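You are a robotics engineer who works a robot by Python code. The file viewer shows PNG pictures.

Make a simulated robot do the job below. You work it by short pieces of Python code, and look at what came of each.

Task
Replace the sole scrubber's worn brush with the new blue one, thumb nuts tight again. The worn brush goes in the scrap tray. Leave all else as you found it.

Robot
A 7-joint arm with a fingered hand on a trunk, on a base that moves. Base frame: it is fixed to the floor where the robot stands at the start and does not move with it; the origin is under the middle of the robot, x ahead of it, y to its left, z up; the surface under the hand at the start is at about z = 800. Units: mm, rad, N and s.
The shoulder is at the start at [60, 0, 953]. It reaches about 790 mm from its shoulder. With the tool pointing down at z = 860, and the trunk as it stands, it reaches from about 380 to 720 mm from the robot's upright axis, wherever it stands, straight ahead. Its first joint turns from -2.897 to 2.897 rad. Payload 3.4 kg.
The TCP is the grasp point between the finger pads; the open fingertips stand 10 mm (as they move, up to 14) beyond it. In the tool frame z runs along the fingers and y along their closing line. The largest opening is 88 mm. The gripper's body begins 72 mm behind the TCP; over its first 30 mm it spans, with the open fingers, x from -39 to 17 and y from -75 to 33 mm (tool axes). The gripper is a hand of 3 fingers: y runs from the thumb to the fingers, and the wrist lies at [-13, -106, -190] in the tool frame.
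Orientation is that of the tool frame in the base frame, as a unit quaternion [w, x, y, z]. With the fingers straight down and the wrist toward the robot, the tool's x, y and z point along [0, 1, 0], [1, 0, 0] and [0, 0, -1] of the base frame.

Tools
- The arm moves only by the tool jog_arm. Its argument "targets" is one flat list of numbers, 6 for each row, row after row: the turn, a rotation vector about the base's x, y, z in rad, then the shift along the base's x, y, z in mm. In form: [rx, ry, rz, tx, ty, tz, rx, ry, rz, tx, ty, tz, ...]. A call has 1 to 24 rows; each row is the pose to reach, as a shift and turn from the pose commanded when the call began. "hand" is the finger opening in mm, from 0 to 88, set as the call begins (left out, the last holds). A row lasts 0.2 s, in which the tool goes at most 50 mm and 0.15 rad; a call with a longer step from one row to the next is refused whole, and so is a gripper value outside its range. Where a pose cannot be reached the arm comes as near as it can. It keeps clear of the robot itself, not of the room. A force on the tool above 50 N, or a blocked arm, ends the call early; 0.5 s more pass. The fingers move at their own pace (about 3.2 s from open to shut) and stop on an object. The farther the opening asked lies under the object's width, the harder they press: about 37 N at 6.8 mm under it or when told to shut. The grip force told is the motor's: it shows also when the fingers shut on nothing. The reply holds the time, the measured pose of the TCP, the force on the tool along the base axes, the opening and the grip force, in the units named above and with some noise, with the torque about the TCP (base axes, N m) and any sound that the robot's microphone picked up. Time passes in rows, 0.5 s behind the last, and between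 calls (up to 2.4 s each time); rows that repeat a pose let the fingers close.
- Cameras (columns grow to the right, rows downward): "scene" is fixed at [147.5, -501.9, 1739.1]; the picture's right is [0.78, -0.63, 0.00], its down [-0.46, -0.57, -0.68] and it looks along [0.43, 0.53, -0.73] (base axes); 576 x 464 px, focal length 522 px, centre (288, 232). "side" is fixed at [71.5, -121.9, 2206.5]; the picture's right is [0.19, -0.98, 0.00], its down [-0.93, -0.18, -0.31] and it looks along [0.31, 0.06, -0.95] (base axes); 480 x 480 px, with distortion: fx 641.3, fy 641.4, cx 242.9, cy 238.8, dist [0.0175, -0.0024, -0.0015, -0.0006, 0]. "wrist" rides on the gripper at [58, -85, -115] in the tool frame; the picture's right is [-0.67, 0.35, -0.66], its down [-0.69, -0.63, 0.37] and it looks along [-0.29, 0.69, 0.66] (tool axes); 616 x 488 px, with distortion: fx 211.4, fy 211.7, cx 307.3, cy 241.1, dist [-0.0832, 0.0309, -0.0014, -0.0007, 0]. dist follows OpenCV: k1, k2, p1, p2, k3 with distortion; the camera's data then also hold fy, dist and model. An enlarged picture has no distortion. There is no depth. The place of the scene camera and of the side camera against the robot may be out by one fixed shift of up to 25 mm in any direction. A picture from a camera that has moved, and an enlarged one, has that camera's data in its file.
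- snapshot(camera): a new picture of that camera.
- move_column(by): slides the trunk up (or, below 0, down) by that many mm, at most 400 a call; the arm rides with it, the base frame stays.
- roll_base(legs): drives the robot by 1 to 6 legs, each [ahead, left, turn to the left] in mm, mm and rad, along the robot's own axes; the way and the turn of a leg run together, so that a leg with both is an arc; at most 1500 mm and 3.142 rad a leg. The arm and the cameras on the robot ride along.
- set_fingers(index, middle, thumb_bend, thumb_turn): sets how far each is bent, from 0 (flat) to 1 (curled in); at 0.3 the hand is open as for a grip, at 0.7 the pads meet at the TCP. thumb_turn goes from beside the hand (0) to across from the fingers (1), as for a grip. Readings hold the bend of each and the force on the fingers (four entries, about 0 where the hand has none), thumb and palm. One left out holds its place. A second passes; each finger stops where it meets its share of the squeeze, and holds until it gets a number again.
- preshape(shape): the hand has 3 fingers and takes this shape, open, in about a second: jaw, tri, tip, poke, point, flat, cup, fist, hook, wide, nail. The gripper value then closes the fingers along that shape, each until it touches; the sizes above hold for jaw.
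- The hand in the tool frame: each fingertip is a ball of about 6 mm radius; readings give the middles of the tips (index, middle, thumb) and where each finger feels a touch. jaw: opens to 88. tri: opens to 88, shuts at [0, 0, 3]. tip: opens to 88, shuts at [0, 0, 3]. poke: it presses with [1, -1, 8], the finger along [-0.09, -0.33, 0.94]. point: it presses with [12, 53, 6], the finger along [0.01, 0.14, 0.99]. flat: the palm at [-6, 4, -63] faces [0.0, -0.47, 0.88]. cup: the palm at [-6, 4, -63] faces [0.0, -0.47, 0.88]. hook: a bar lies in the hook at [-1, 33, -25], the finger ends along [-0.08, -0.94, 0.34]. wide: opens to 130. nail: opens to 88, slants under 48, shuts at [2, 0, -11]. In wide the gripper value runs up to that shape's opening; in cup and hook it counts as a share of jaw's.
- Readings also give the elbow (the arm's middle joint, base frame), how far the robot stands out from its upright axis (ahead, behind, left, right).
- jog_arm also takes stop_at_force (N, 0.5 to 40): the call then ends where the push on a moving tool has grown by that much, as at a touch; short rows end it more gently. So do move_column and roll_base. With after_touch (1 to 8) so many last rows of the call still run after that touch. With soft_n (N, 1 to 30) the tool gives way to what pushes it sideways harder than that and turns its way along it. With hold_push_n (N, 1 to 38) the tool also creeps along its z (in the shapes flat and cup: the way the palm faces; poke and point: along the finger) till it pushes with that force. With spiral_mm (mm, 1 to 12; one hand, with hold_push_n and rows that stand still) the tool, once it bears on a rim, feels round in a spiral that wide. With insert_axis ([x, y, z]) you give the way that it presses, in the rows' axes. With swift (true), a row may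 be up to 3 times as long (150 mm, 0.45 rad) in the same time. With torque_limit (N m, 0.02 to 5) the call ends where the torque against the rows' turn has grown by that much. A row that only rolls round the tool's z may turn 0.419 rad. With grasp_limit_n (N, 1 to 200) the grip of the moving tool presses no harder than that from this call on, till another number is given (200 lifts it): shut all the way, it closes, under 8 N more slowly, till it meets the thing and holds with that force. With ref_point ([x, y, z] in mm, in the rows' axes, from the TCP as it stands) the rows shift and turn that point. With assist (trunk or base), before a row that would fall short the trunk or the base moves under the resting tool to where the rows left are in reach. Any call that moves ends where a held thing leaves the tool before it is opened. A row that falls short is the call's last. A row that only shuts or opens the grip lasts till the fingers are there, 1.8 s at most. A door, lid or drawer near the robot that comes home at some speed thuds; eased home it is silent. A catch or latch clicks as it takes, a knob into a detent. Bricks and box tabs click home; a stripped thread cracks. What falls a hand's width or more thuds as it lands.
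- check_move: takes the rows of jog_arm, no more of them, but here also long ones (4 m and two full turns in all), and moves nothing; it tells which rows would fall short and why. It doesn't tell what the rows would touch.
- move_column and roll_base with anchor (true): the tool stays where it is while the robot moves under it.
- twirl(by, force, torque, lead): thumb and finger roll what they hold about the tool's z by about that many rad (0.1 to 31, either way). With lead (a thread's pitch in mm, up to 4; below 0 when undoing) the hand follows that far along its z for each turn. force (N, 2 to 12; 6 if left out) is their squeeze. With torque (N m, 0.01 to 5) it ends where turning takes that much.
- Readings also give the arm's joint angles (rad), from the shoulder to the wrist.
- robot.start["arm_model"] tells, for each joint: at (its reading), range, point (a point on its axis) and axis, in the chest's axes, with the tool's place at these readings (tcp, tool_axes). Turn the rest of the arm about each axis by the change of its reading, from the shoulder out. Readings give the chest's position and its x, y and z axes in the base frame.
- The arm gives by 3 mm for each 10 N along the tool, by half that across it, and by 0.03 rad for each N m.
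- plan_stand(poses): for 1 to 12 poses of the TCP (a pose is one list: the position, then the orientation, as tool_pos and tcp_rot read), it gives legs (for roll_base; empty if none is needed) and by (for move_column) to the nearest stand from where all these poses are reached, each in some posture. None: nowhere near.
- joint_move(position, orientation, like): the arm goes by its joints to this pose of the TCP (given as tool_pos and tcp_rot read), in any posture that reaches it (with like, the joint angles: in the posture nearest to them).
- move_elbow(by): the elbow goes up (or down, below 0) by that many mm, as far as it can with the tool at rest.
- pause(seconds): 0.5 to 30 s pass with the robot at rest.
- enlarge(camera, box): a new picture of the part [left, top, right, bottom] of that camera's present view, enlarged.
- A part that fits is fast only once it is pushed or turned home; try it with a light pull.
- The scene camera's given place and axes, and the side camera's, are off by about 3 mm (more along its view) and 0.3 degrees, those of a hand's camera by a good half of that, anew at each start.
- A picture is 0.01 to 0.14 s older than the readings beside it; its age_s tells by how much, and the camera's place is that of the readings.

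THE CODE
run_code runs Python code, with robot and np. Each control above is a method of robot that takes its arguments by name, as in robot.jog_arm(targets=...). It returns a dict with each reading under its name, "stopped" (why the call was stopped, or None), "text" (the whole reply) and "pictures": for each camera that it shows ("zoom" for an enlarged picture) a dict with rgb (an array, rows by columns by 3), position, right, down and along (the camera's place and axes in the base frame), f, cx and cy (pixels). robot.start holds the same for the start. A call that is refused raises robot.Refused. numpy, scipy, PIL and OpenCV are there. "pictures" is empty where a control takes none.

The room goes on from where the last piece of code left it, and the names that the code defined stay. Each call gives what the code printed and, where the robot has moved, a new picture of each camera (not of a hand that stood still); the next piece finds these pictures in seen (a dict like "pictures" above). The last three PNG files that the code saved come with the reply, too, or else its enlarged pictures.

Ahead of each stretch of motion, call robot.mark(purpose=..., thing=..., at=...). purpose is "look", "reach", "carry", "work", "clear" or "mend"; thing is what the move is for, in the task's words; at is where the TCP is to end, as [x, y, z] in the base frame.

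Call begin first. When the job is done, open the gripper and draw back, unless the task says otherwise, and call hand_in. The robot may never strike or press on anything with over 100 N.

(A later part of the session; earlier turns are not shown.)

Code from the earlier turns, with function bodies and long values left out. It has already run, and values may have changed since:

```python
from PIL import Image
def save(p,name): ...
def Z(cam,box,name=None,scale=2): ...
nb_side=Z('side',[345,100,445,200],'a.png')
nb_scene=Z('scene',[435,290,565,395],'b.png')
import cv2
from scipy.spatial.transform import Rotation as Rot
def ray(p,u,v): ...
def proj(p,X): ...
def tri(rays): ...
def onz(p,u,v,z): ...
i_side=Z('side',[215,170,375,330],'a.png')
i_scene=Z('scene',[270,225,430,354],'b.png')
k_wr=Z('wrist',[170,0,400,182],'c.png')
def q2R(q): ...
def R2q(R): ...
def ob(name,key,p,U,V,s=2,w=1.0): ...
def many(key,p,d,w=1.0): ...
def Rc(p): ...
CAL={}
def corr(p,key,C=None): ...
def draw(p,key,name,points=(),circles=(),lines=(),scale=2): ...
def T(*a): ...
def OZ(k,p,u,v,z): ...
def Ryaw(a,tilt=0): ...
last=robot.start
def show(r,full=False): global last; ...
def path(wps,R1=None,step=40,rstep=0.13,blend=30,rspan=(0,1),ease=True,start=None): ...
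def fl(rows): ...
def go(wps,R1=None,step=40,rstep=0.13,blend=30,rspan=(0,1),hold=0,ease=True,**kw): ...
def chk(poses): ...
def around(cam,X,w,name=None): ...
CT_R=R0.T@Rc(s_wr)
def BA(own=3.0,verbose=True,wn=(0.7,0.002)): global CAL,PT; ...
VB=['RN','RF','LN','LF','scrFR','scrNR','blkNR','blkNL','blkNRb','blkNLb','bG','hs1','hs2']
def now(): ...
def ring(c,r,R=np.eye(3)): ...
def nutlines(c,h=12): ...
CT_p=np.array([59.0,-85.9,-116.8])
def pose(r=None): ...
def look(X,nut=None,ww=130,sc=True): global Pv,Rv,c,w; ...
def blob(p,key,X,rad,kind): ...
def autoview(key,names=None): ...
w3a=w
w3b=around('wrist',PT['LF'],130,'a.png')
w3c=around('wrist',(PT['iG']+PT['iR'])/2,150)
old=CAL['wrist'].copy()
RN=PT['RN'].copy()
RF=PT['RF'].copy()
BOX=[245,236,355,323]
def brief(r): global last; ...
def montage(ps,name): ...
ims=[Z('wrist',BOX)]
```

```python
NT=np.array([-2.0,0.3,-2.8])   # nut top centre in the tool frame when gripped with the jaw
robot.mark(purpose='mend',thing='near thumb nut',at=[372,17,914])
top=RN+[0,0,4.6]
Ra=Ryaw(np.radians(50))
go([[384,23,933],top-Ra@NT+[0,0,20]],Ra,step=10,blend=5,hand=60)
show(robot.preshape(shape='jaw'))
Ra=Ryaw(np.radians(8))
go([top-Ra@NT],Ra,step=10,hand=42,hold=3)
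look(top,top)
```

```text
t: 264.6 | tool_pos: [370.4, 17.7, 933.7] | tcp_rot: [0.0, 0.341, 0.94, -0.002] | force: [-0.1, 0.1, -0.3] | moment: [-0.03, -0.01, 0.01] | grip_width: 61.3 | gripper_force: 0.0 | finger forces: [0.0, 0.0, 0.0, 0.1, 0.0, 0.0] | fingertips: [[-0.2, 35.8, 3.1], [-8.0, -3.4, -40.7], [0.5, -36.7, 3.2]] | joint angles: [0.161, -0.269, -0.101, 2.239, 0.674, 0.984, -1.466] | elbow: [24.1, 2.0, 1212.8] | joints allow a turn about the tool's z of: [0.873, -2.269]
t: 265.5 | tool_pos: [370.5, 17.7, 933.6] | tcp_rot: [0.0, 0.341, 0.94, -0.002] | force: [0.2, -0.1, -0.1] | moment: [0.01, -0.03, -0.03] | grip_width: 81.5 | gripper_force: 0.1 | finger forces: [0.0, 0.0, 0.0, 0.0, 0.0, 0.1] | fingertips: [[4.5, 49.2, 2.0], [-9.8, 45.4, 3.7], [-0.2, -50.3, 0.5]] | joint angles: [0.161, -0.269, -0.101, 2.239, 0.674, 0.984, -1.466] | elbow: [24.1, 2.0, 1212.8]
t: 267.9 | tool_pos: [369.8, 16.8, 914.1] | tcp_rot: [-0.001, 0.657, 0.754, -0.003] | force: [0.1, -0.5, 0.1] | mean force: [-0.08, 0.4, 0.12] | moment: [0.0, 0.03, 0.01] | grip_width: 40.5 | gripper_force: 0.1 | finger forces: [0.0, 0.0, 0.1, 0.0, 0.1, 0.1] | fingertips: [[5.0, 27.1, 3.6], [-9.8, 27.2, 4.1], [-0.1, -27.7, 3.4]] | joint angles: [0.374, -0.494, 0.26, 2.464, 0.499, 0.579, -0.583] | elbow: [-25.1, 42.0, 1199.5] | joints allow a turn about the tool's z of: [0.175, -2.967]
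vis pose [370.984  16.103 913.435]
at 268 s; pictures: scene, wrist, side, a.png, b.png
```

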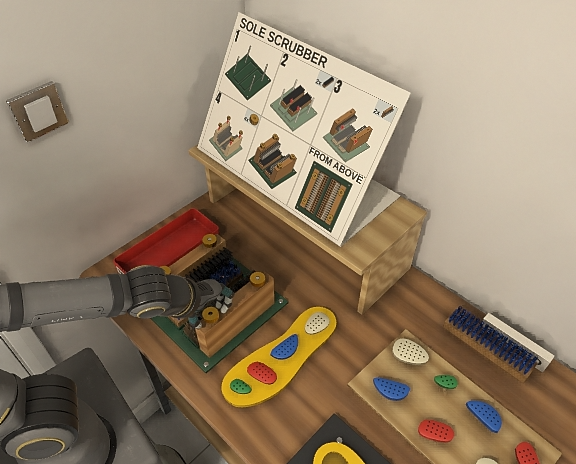

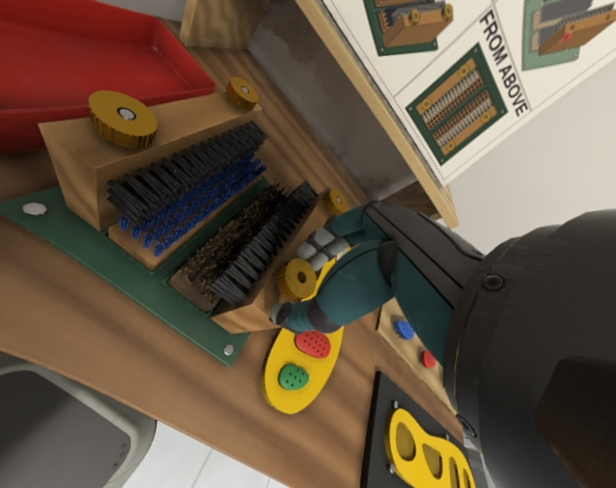

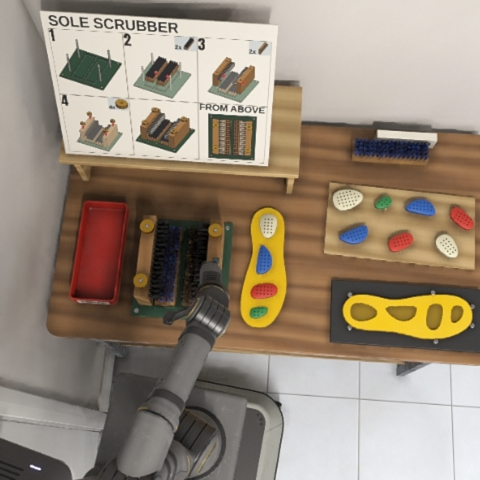

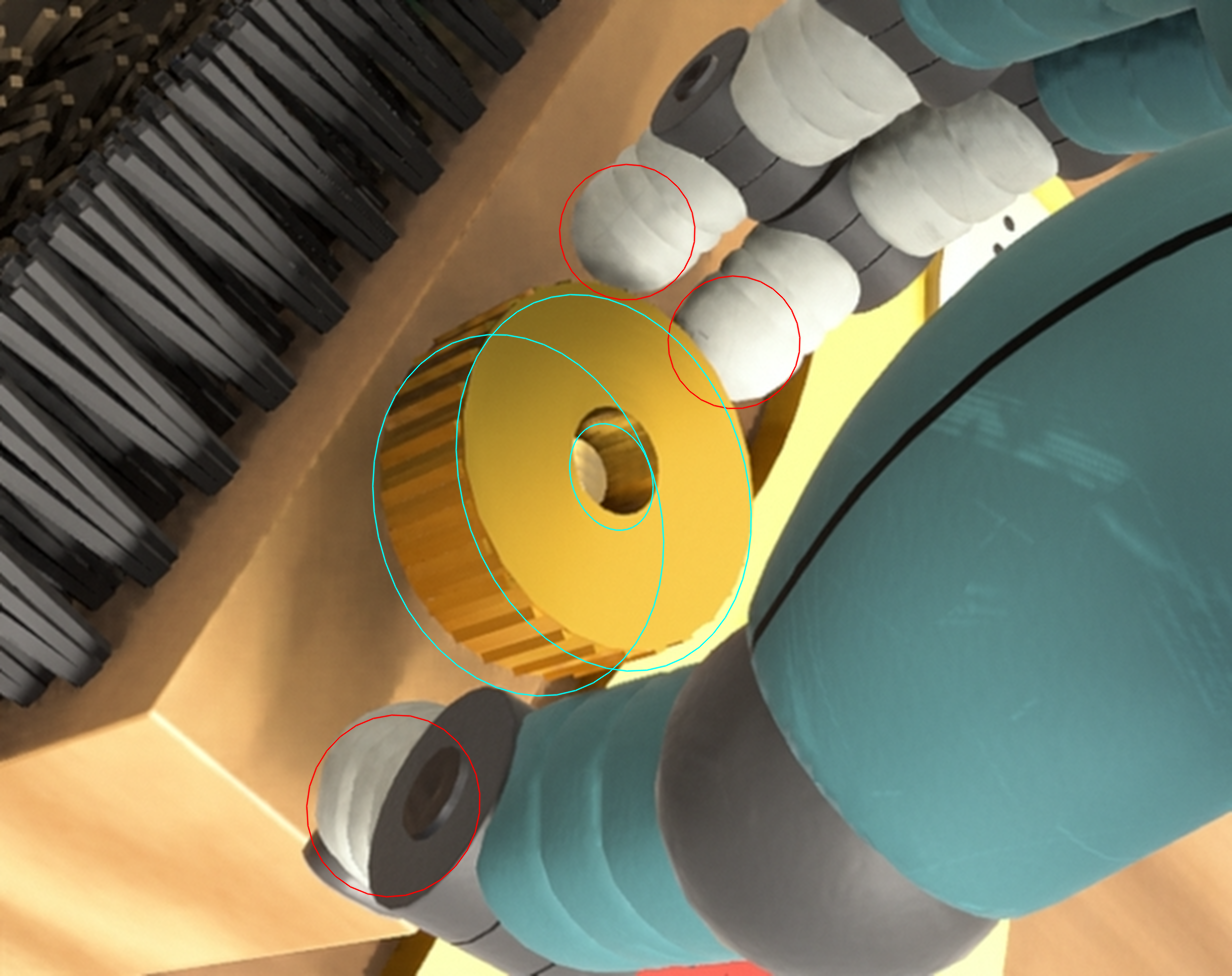

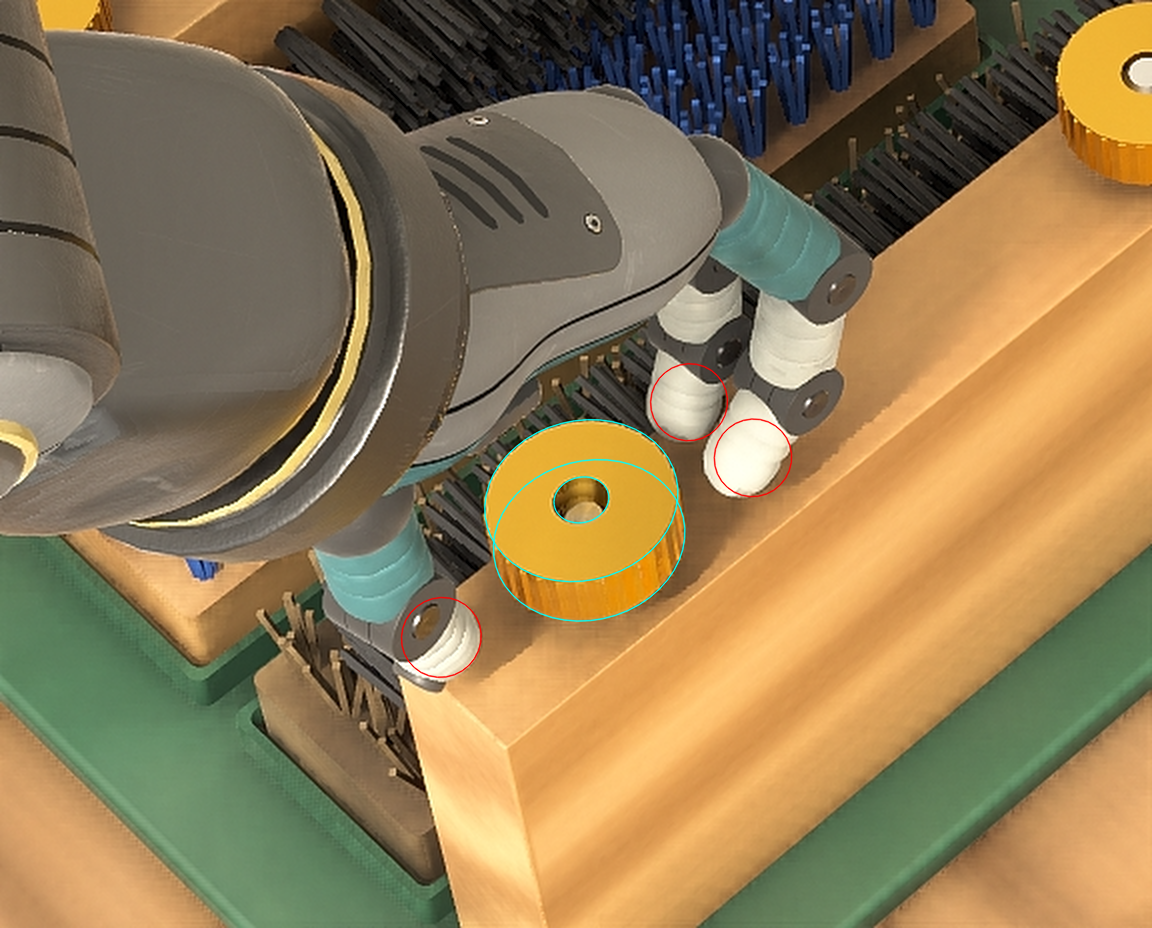

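```python
def toolcam(p):
    q=dict(p);q['position']=CT_p.copy();q['right'],q['down'],q['along']=CT_R.T;return q
def edgescore(im,q,c,radii=((4.2,1.0),(14.4,1.0)),R=np.eye(3),d=0.35):
    s=0
    for r,wt in radii:
        a=proj(q,ring(c,r-d,R))-.5;b=proj(q,ring(c,r+d,R))-.5
        A=cv2.remap(im,a[None,:,0].astype(np.float32),a[None,:,1].astype(np.float32),cv2.INTER_LINEAR)[0]
        B=cv2.remap(im,b[None,:,0].astype(np.float32),b[None,:,1].astype(np.float32),cv2.INTER_LINEAR)[0]
        s+=wt*np.sqrt(np.minimum(np.linalg.norm(A-B,axis=1),90)).mean()
    return s
_t=np.linspace(0,2*np.pi,48);_C=np.stack([np.cos(_t),np.sin(_t),0*_t],1)
def ring(c,r,R=np.eye(3)): return np.array(c)+r*_C@R.T
def nut_tool(z,rng=7,name=None):
    p=Z('wrist',BOX);q=toolcam(p);im=cv2.GaussianBlur(np.asarray(p['rgb']).astype(np.float32),(0,0),1.2)
    best=np.array([NT[0],NT[1],z])
    for g in (np.arange(-rng,rng+.1,.5),np.arange(-.5,.51,.1)):
        S=[(edgescore(im,q,best+[a,b,0]),a,b) for a in g for b in g];s,a,b=max(S);best=best+[a,b,0]
    if name: draw(q,None,name,lines=[ring(best,4.2),ring(best,14.4)],scale=1)
    return best,s
def nut_height(stud,h0,name=None):
    p=around('scene',stud+[0,0,10],96);q=corr(p,'scene');im=cv2.GaussianBlur(np.asarray(p['rgb']).astype(np.float32),(0,0),.8)
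    s,h=max((edgescore(im,q,stud+[0,0,h]),h) for h in np.arange(h0-4,h0+4,.05))
    if name: draw(p,'scene',name,lines=[ring(stud+[0,0,h],4.2),ring(stud+[0,0,h],14.4)],scale=1)
    return round(h,2),round(s,1)
def yaw_of(R): return np.degrees(np.arctan2(R[1,1],R[0,1]))
def turnrows(ang,R,shift0=np.zeros(3),shift1=np.zeros(3),rs=0.148):
    for n in range(1,40):
        v=np.ones(n)
        if n>3: v[0]=v[-1]=.5
        f=np.cumsum(v)/v.sum()
        if abs(ang)/v.sum()<=rs: break
    a=R@NT
    return np.array([np.r_[0,0,ang*t,a-Rot.from_rotvec([0,0,ang*t]).apply(a)+shift0+t*np.array(shift1)] for t in f])
print(nut_height(RN,4.6));n,s=nut_tool(-3.0);print(n,s)
P,R=now();e=R@(n-NT);e[2]=0.3;print(e)
ANG=np.radians(160);PITCH=1.25
robot.mark(purpose='work',thing='near thumb nut',at=[372,17,926])
rows=np.vstack([[np.r_[0,0,0,e]]*4,turnrows(ANG,R,e,[0,0,PITCH*ANG/6.283])]);print(len(rows))
show(robot.jog_arm(targets=fl(rows),hand=0,grasp_limit_n=8))
print(now()[0],nut_tool(-2.8,name='a.png'),nut_height(RN,5.1,'b.png'))
```

```text
(np.float64(4.45), np.float32(15.9))
[-0.5  2.5 -3. ] 15.363359
[1.975 1.787 0.3  ]
24
t: 273.3 | tool_pos: [374.2, 13.9, 914.8] | tcp_rot: [0.001, -0.63, 0.777, -0.001] | force: [-3.1, -1.2, -0.1] | moment: [-0.01, -0.02, 0.01] | grip_width: 22.4 | gripper_force: 8.1 | finger forces: [5.0, 5.2, 0.1, 0.1, 7.0, 0.0] | fingertips: [[5.7, 15.9, 2.4], [-9.0, 16.8, 3.8], [0.5, -17.7, 2.1]] | touch: [[4.5, 12.7, 3.6], [-8.0, 12.9, 4.5], [-0.5, -14.6, 2.7]] | joint angles: [-0.031, 0.333, -0.024, 1.616, 0.14, 1.822, -2.937] | elbow: [175.0, 2.7, 1187.2] | joints allow a turn about the tool's z of: [2.967, -0.175]
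[372.509  13.311 912.447] (array([-2.9,  1.4, -2.8]), np.float32(15.574226)) (np.float64(6.25), np.float32(16.8))
at 273 s; pictures: scene, wrist, side, a.png, b.png
```

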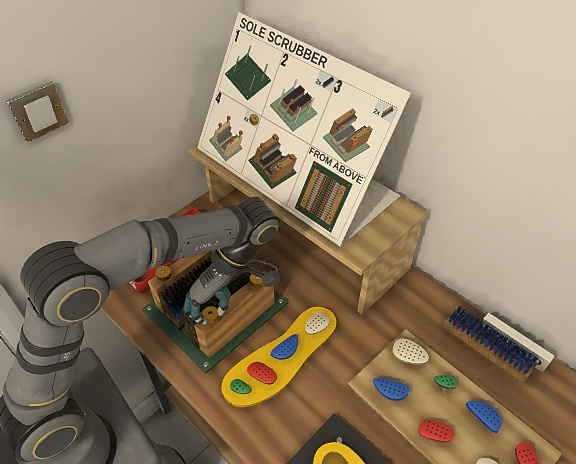

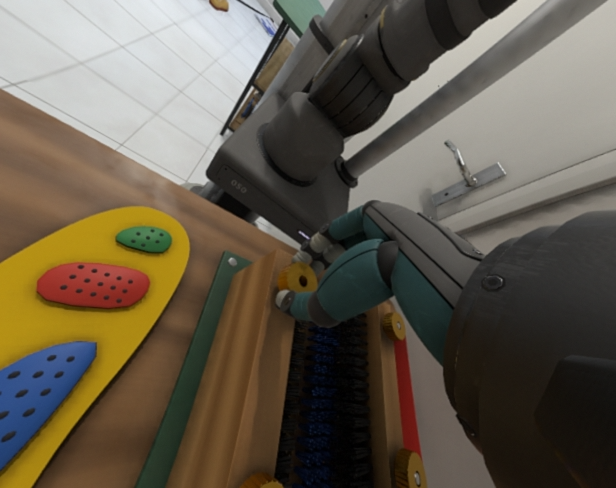

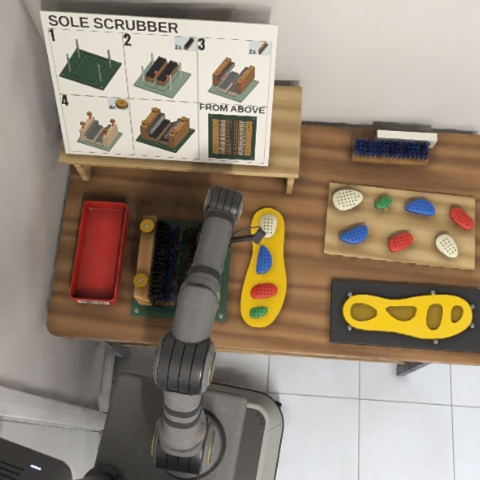

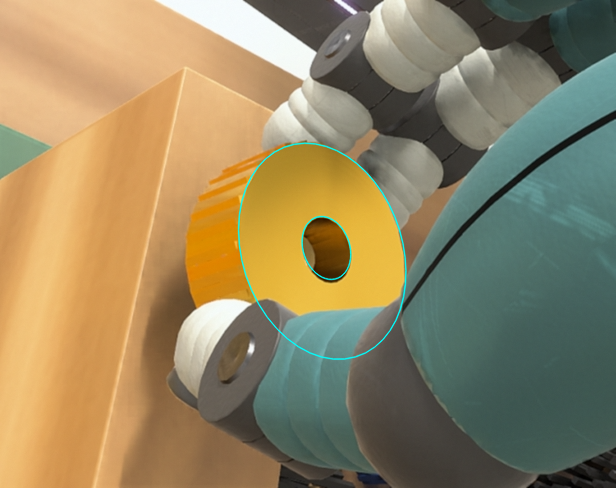

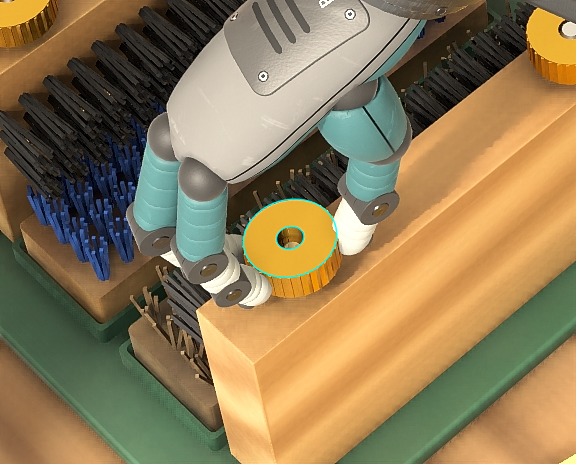

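```python
rows=[[0,0,0,-0.4,-0.2,z] for z in (1.5,3,5,7,9,12,15)]
show(robot.jog_arm(targets=fl(rows),stop_at_force=3))
print(now()[0],nut_tool(-2.8,name='a.png'),nut_height(RN,6.2,'b.png'))
```

```text
t: 275.3 | tool_pos: [371.7, 14.9, 928.7] | tcp_rot: [0.001, -0.629, 0.777, -0.004] | force: [-0.3, 0.0, -0.1] | moment: [0.0, 0.0, 0.02] | grip_width: 23.1 | gripper_force: 5.6 | finger forces: [2.9, 3.9, 0.1, 0.0, 5.7, 0.1] | fingertips: [[4.9, 15.0, 3.5], [-9.4, 16.0, 3.0], [-1.5, -19.0, 1.2]] | touch: [[1.7, 12.7, 3.6], [-8.0, 12.5, 2.3], [-2.5, -14.5, 3.1]] | joint angles: [-0.03, 0.312, -0.021, 1.592, 0.14, 1.862, -2.927] | elbow: [170.9, 2.1, 1190.3] | joints allow a turn about the tool's z of: [2.967, -0.175]
[372.232  13.402 929.174] (array([-4. ,  0.2, -2.8]), np.float32(15.328625)) (np.float64(3.6), np.float32(4.8))
at 275 s; pictures: scene, wrist, side, a.png, b.png
```

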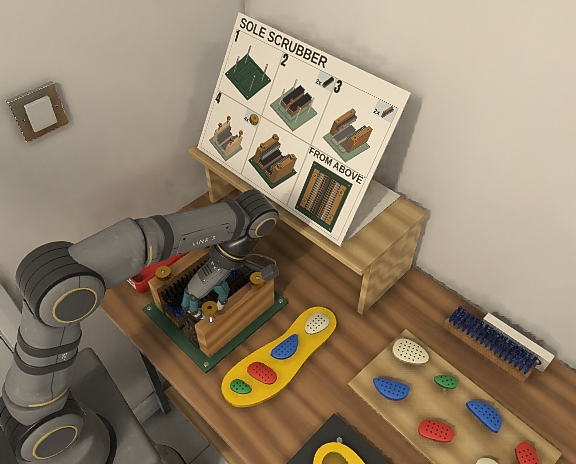

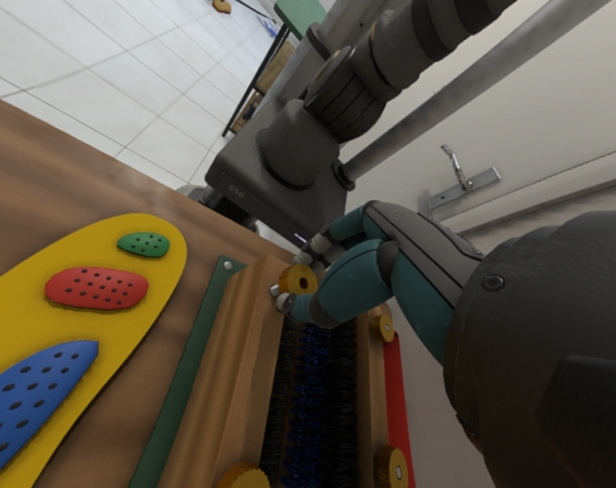

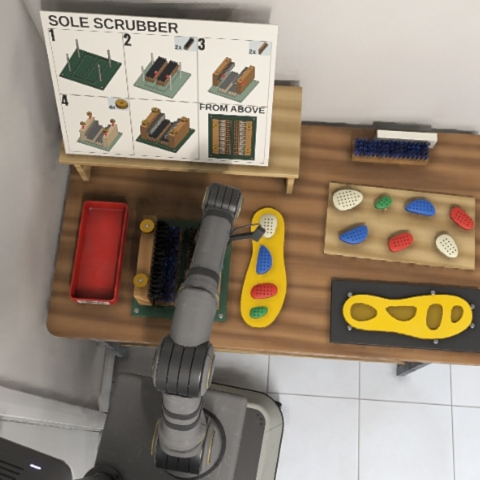

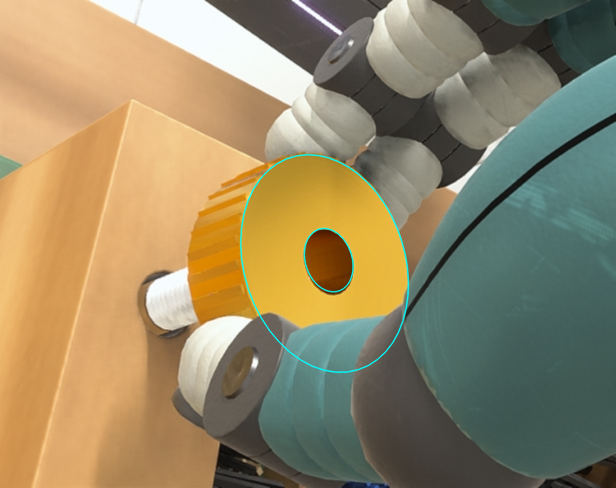

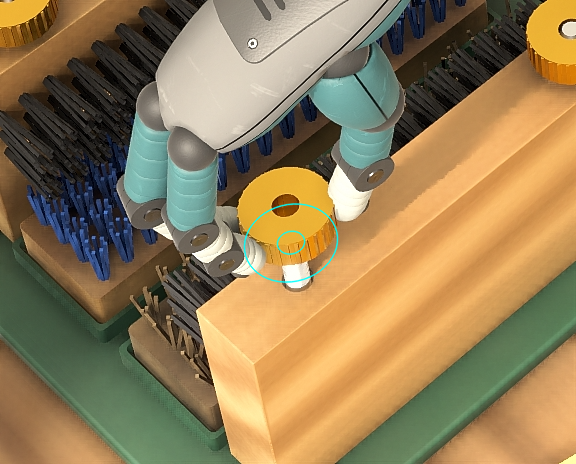

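```python
print('table',T(('side',nb_side,58,581),('scene',nb_scene,74,326)),T(('side',i_side,459,141),('scene',i_scene,663,645),('w0',k_wr,394,955)),T(('side',nb_side,838,463),('scene',nb_scene,952,728)))
ZT=801.0
PA=np.array([515,-167,ZT+11.6])
robot.mark(purpose='carry',thing='near thumb nut',at=PA.round().tolist())
Ra=Ryaw(np.radians(15))
rows=path([[372,14,958],[500,-155,945],PA+[0,0,40],PA+[0,0,7]],Ra,rstep=.148,blend=40,rspan=(0.02,.92));print(len(rows))
t=robot.check_move(targets=fl(rows))['text'];print(t)
if t.startswith('every'):
    show(robot.jog_arm(targets=fl(rows)))
    print(now()[0],nut_tool(-4.4,name='a.png'))
    show(robot.jog_arm(targets=fl([[0,0,0,0,0,-z] for z in (2,4,5.5,7,8.5,10,11.5)]),stop_at_force=2))
    print(now()[0],nut_tool(-4.4,name='b.png'))
    c=around('scene',PA,96,'c.png')
```

```text
table (array([ 762.6, -240.2,  799.1]), array([0.1, 0.1])) (array([ 651.4, -114.3,  800.5]), array([0.2, 0.5, 0.3])) (array([ 831.6, -427.9,  799.9]), array([0.1, 0.1]))
22
every row is in reach
fingertips at the last pose, as now bent (base frame): [[529.0, -157.0, 818.0], [533.0, -171.0, 818.0], [497.0, -172.0, 819.0]]
t: 280.2 | tool_pos: [513.4, -166.5, 820.2] | tcp_rot: [0.003, 0.609, 0.793, 0.0] | force: [0.7, -1.1, 0.0] | moment: [0.0, 0.0, -0.03] | grip_width: 20.1 | gripper_force: 5.8 | finger forces: [2.6, 3.2, 0.0, 0.1, 5.5, 0.1] | fingertips: [[5.4, 16.4, 3.5], [-9.3, 16.3, 4.7], [0.2, -19.4, 3.2]] | touch: [[2.0, 11.6, 3.4], [-7.3, 12.5, 3.5], [-1.2, -13.8, 2.9]] | joint angles: [0.201, 0.471, -0.387, 1.787, 1.075, 0.696, -1.555] | elbow: [202.7, -42.2, 1170.1] | joints allow a turn about the tool's z of: [2.967, -1.745]
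[ 513.766 -166.151  819.417] (array([-2.6, -1.2, -4.4]), np.float32(15.03511))
t: 282.2 | tool_pos: [515.4, -164.8, 814.8] | tcp_rot: [0.003, 0.609, 0.794, 0.0] | force: [0.0, -0.3, -0.1] | moment: [-0.03, 0.0, 0.0] | grip_width: 20.0 | gripper_force: 6.7 | finger forces: [2.6, 3.8, 0.0, 0.0, 6.1, 0.1] | fingertips: [[5.4, 16.4, 3.5], [-9.3, 16.3, 4.7], [0.2, -19.4, 3.2]] | touch: [[2.9, 12.3, 2.6], [-8.1, 12.1, 3.3], [-1.2, -14.2, 3.3]] | joint angles: [0.208, 0.485, -0.377, 1.791, 1.093, 0.684, -1.576] | elbow: [200.5, -40.4, 1168.2] | joints allow a turn about the tool's z of: [2.967, -1.745] | stopped in row 7: the force on the tool changed by as much as was asked; the commanded pose now lies on the row's line, as far along as the tool got
[ 515.527 -166.429  811.461] (array([-2.4, -0.8, -4.4]), np.float32(15.37133))
at 282 s; pictures: scene, wrist, side, a.png, b.png, c.png
```

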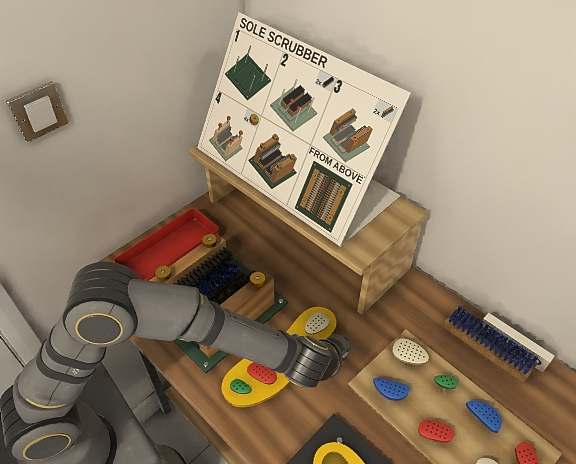

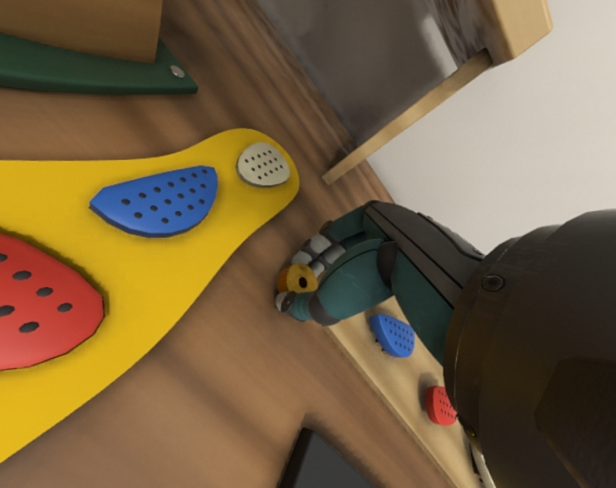

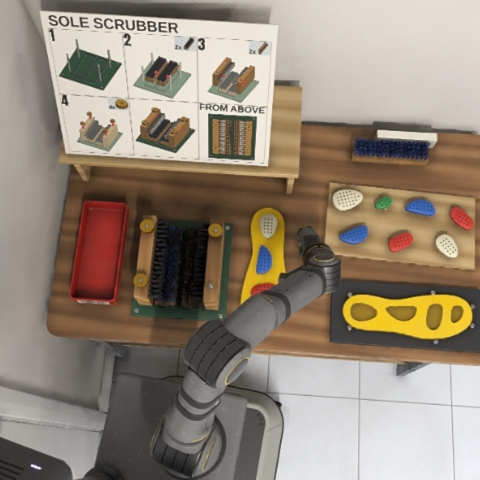

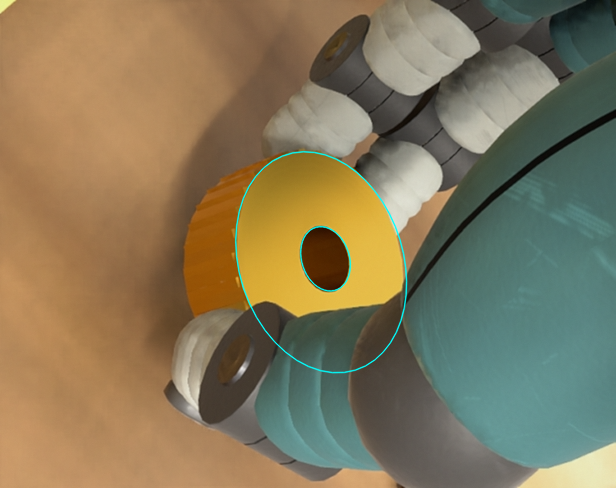

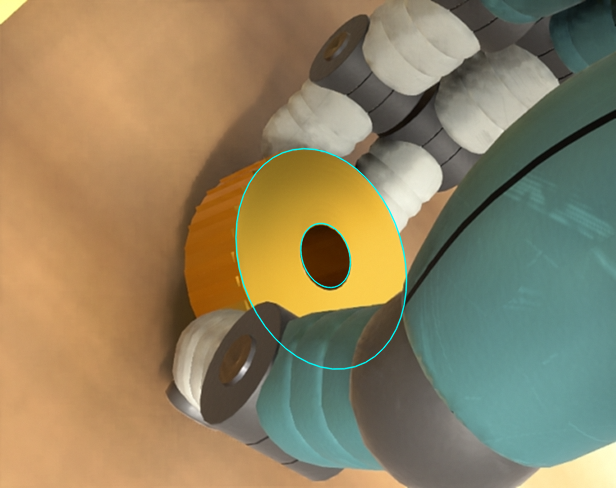

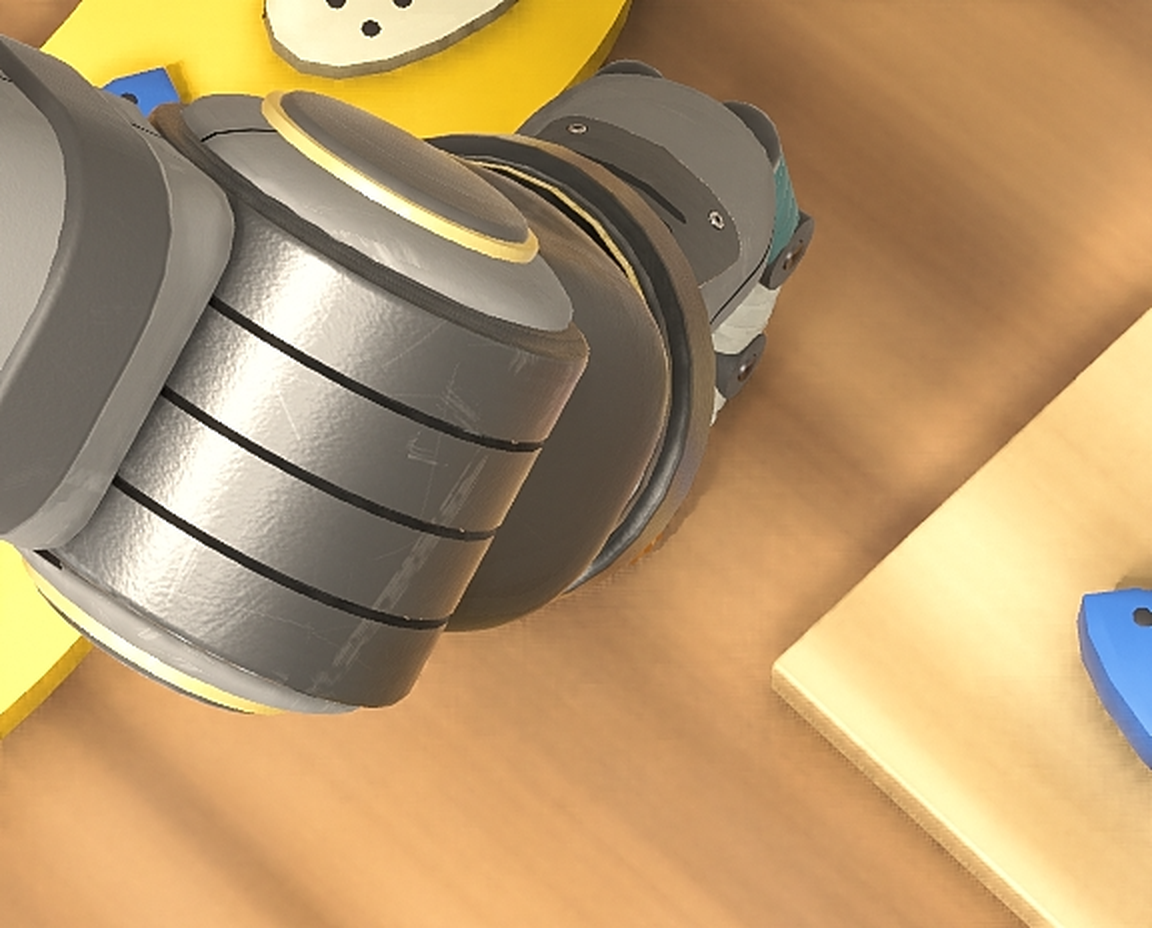

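```python
ZT=800.0
P,R=now();NA=P+R@np.array([-2.4,-0.8,-4.4]);print(NA)
NT=np.array([-2.3,-0.6,-2.6])
def go(wps,R1=None,step=40,rstep=0.14,blend=30,rspan=(0,1),hold=0,pre=0,ease=True,check=True,**kw):
    rows=path(wps,R1,step,rstep,blend,rspan,ease)
    rows=np.vstack([np.zeros((pre,6)),rows]+[rows[-1:]]*hold)
    assert len(rows)<=24,len(rows)
    if check:
        t=robot.check_move(targets=fl(rows))['text']
        assert t.startswith('every'),t
    return show(robot.jog_arm(targets=fl(rows),**kw))
chk([([500,-100,950],Ryaw(0))]+[([491,31,910],Ryaw(np.radians(a))) for a in (-45,0,45,90,135,90,45,0,-45)])
Ra=Ryaw(np.radians(-45));g=RF-Ra@NT
robot.mark(purpose='reach',thing='far thumb nut',at=g.round().tolist())
go([P+[0,0,60],[500,-60,955],g+[0,0,45],g+[0,0,18]],Ra,pre=1,hand=44,rspan=(.12,.9))
print(now()[0],g)
look(RF,RF)
```

```text
[ 515.34  -168.946  815.865]
every row is in reach
fingertips at the last pose, as now bent (base frame): [[506.0, 24.0, 908.0], [496.0, 14.0, 907.0], [477.0, 45.0, 908.0]]
t: 286.4 | tool_pos: [491.4, 33.3, 927.7] | tcp_rot: [-0.001, 0.924, 0.383, -0.001] | force: [0.7, 0.9, 0.0] | moment: [0.05, 0.0, 0.01] | grip_width: 42.2 | gripper_force: 0.1 | finger forces: [0.1, 0.1, 0.1, 0.0, 0.0, 0.0] | fingertips: [[4.8, 28.1, 3.1], [-9.9, 28.2, 3.3], [-0.1, -29.0, 2.8]] | joint angles: [-0.719, 0.124, -0.475, 1.861, -0.628, 0.92, 1.368] | elbow: [114.9, 30.5, 1207.2] | joints allow a turn about the tool's z of: [1.571, -0.698]
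[491.907  31.579 926.926] [493.175  31.987 909.497]
vis pose [491.907  31.579 926.926]
at 286 s; pictures: scene, wrist, side, a.png, b.png
```

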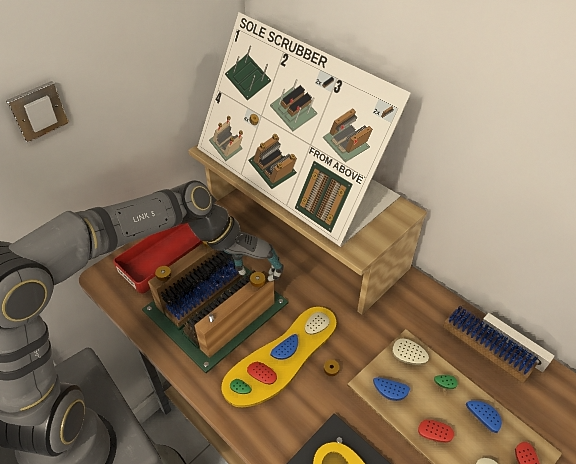

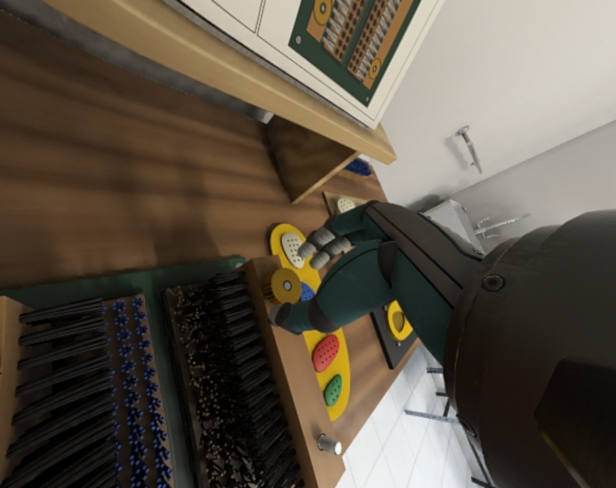

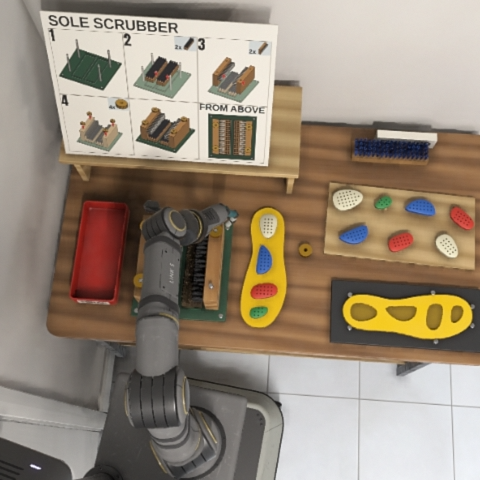

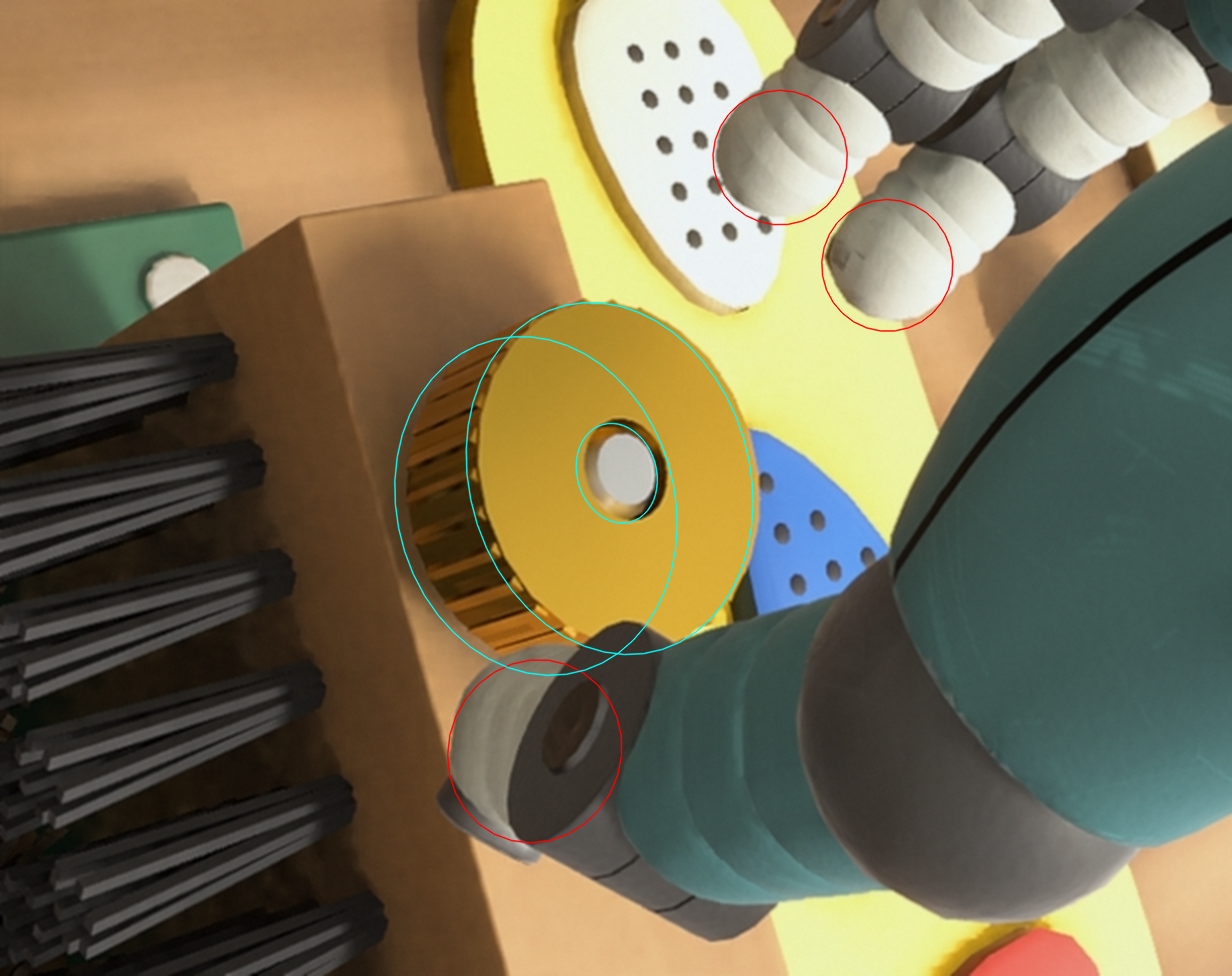

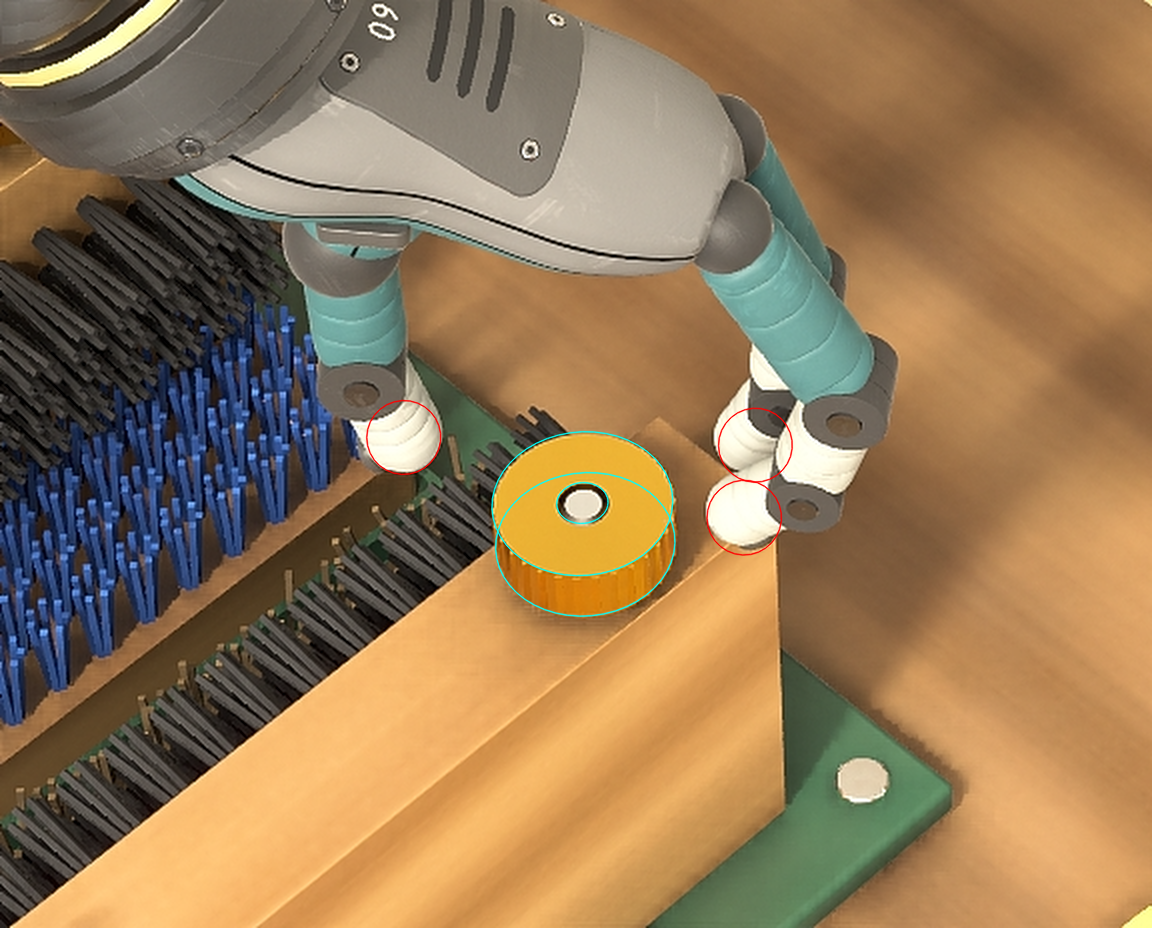

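```python
P,R=now()
n,s=nut_tool(P[2]+0.3-RF[2]);e=R@(n-NT);print(n,s,e)
rows=np.vstack([[np.r_[0,0,0,e]],turnrows(np.radians(178),R,e)]);print(len(rows))
print(robot.check_move(targets=fl(rows))['text'])
print(last['text'])
```

```text
[-1.7    1.    15.129] 17.030937 [  1.537  -0.703 -17.73 ]
23
every row is in reach
fingertips at the last pose, as now bent (base frame): [[468.0, 46.0, 908.0], [478.0, 56.0, 908.0], [510.0, 8.0, 908.0]]
t: 286.4
tool_pos: [491.4, 33.3, 927.7]
tcp_rot: [-0.001, 0.924, 0.383, -0.001]
force: [0.7, 0.9, 0.0]
moment: [0.05, 0.0, 0.01]
grip_width: 42.2
gripper_force: 0.1
shape: jaw
bend: [0.5, 0.5, 0.51, 1.0]
finger forces: [0.1, 0.1, 0.1, 0.0, 0.0, 0.0]
fingertips: [[4.8, 28.1, 3.1], [-9.9, 28.2, 3.3], [-0.1, -29.0, 2.8]]
joint angles: [-0.719, 0.124, -0.475, 1.861, -0.628, 0.92, 1.368]
elbow: [114.9, 30.5, 1207.2]
joints allow a turn about the tool's z of: [1.571, -0.698]
trunk travel left (down, up): [-426.0, 164.0]
robot x, y, heading: [1.9, 0.4, 0.001]
stands out: [535.0, 245.0, 242.0, 242.0]
chest position: [-0.1, 0.7, 953.1]
chest axes: [[1.0, 0.0, 0.0004], [0.0, 1.0, -0.0007], [-0.0004, 0.0007, 1.0]]
at 286 s; pictures: scene, wrist, side, 176_zoom.png
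```

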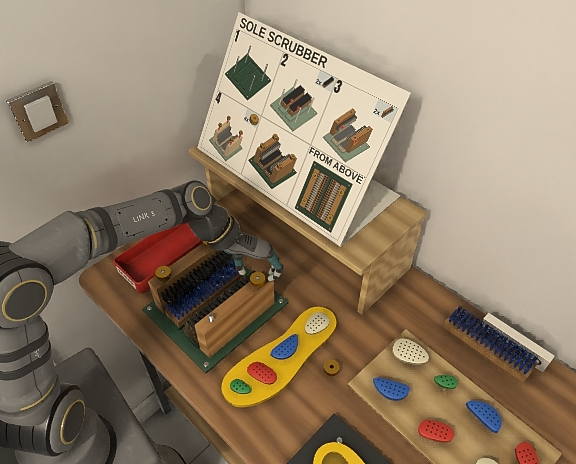

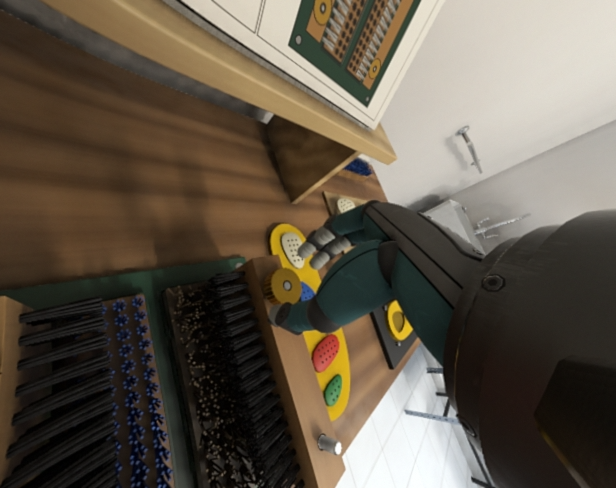

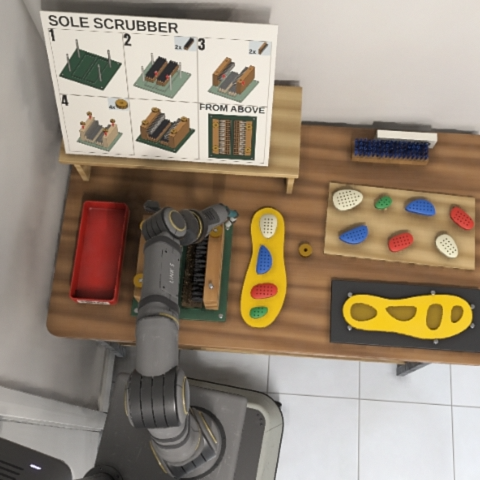

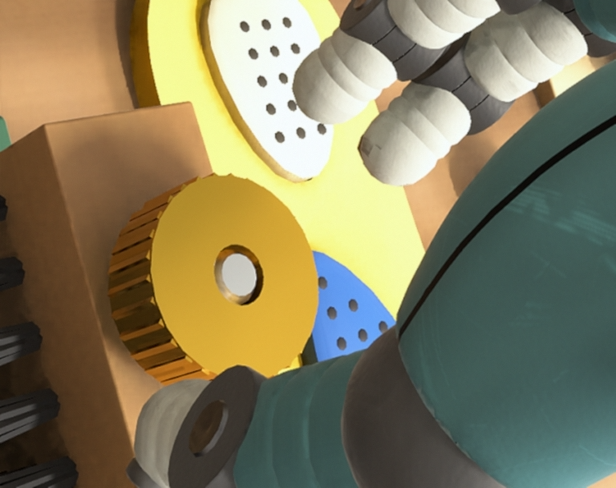

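```python
rows=turnrows(np.radians(25),R,np.zeros(3),e)
show(robot.jog_arm(targets=fl(rows),hand=38))
P,R=now();n,s=nut_tool(-2.6);e=R@(n-NT);print(P,n,s,e)
assert np.linalg.norm(e)<3.5
robot.mark(purpose='work',thing='far thumb nut',at=[491,31,915])
ANG=np.radians(170)
e=e*0.6
rows=np.vstack([np.zeros(6),turnrows(ANG,R,e,[0,0,PITCH*ANG/6.283])]);print(len(rows))
show(robot.jog_arm(targets=fl(rows),hand=0,grasp_limit_n=18))
print(now()[0],nut_tool(-2.6,name='a.png'),nut_height(RF,0.6,'b.png'))
```

```text
t: 287.6 | tool_pos: [493.9, 33.5, 910.3] | tcp_rot: [0.0, 0.82, 0.573, -0.003] | force: [-0.2, -0.4, -0.9] | moment: [0.02, -0.01, 0.01] | grip_width: 38.7 | gripper_force: 0.1 | finger forces: [0.0, 0.1, 0.1, 0.0, 0.1, 0.1] | fingertips: [[4.9, 25.3, 3.2], [-8.6, 24.7, 3.0], [-0.7, -25.0, 2.1]] | joint angles: [-0.637, 0.044, -0.476, 2.004, -0.525, 0.59, 0.881] | elbow: [102.7, 14.7, 1211.7] | joints allow a turn about the tool's z of: [2.094, -0.175]
[494.225  30.824 908.584] [-2.4 -2.  -2.6] 16.682205 [-1.35   0.385  0.004]
23
t: 293.9 | tool_pos: [490.0, 28.9, 910.1] | tcp_rot: [0.002, -0.501, 0.865, -0.001] | force: [-7.2, -1.4, -0.5] | moment: [0.04, 0.02, 0.01] | grip_width: 18.6 | gripper_force: 18.1 | finger forces: [12.2, 9.8, 0.0, 0.0, 15.4, 0.0] | fingertips: [[5.7, 13.7, 2.9], [-9.1, 15.8, 4.0], [1.2, -17.9, 2.1]] | touch: [[3.0, 12.3, 3.6], [-9.4, 12.8, 4.2], [1.3, -15.3, 2.0]] | joint angles: [0.017, 0.826, -0.017, 0.866, 0.333, 2.012, -2.599] | elbow: [274.7, -4.5, 1106.8] | joints allow a turn about the tool's z of: [2.443, 0.0]
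[489.323  28.247 908.869] (array([-3. , -0.5, -2.6]), np.float32(15.092812)) (np.float64(0.1), np.float32(16.9))
at 294 s; pictures: scene, wrist, side, a.png, b.png
```

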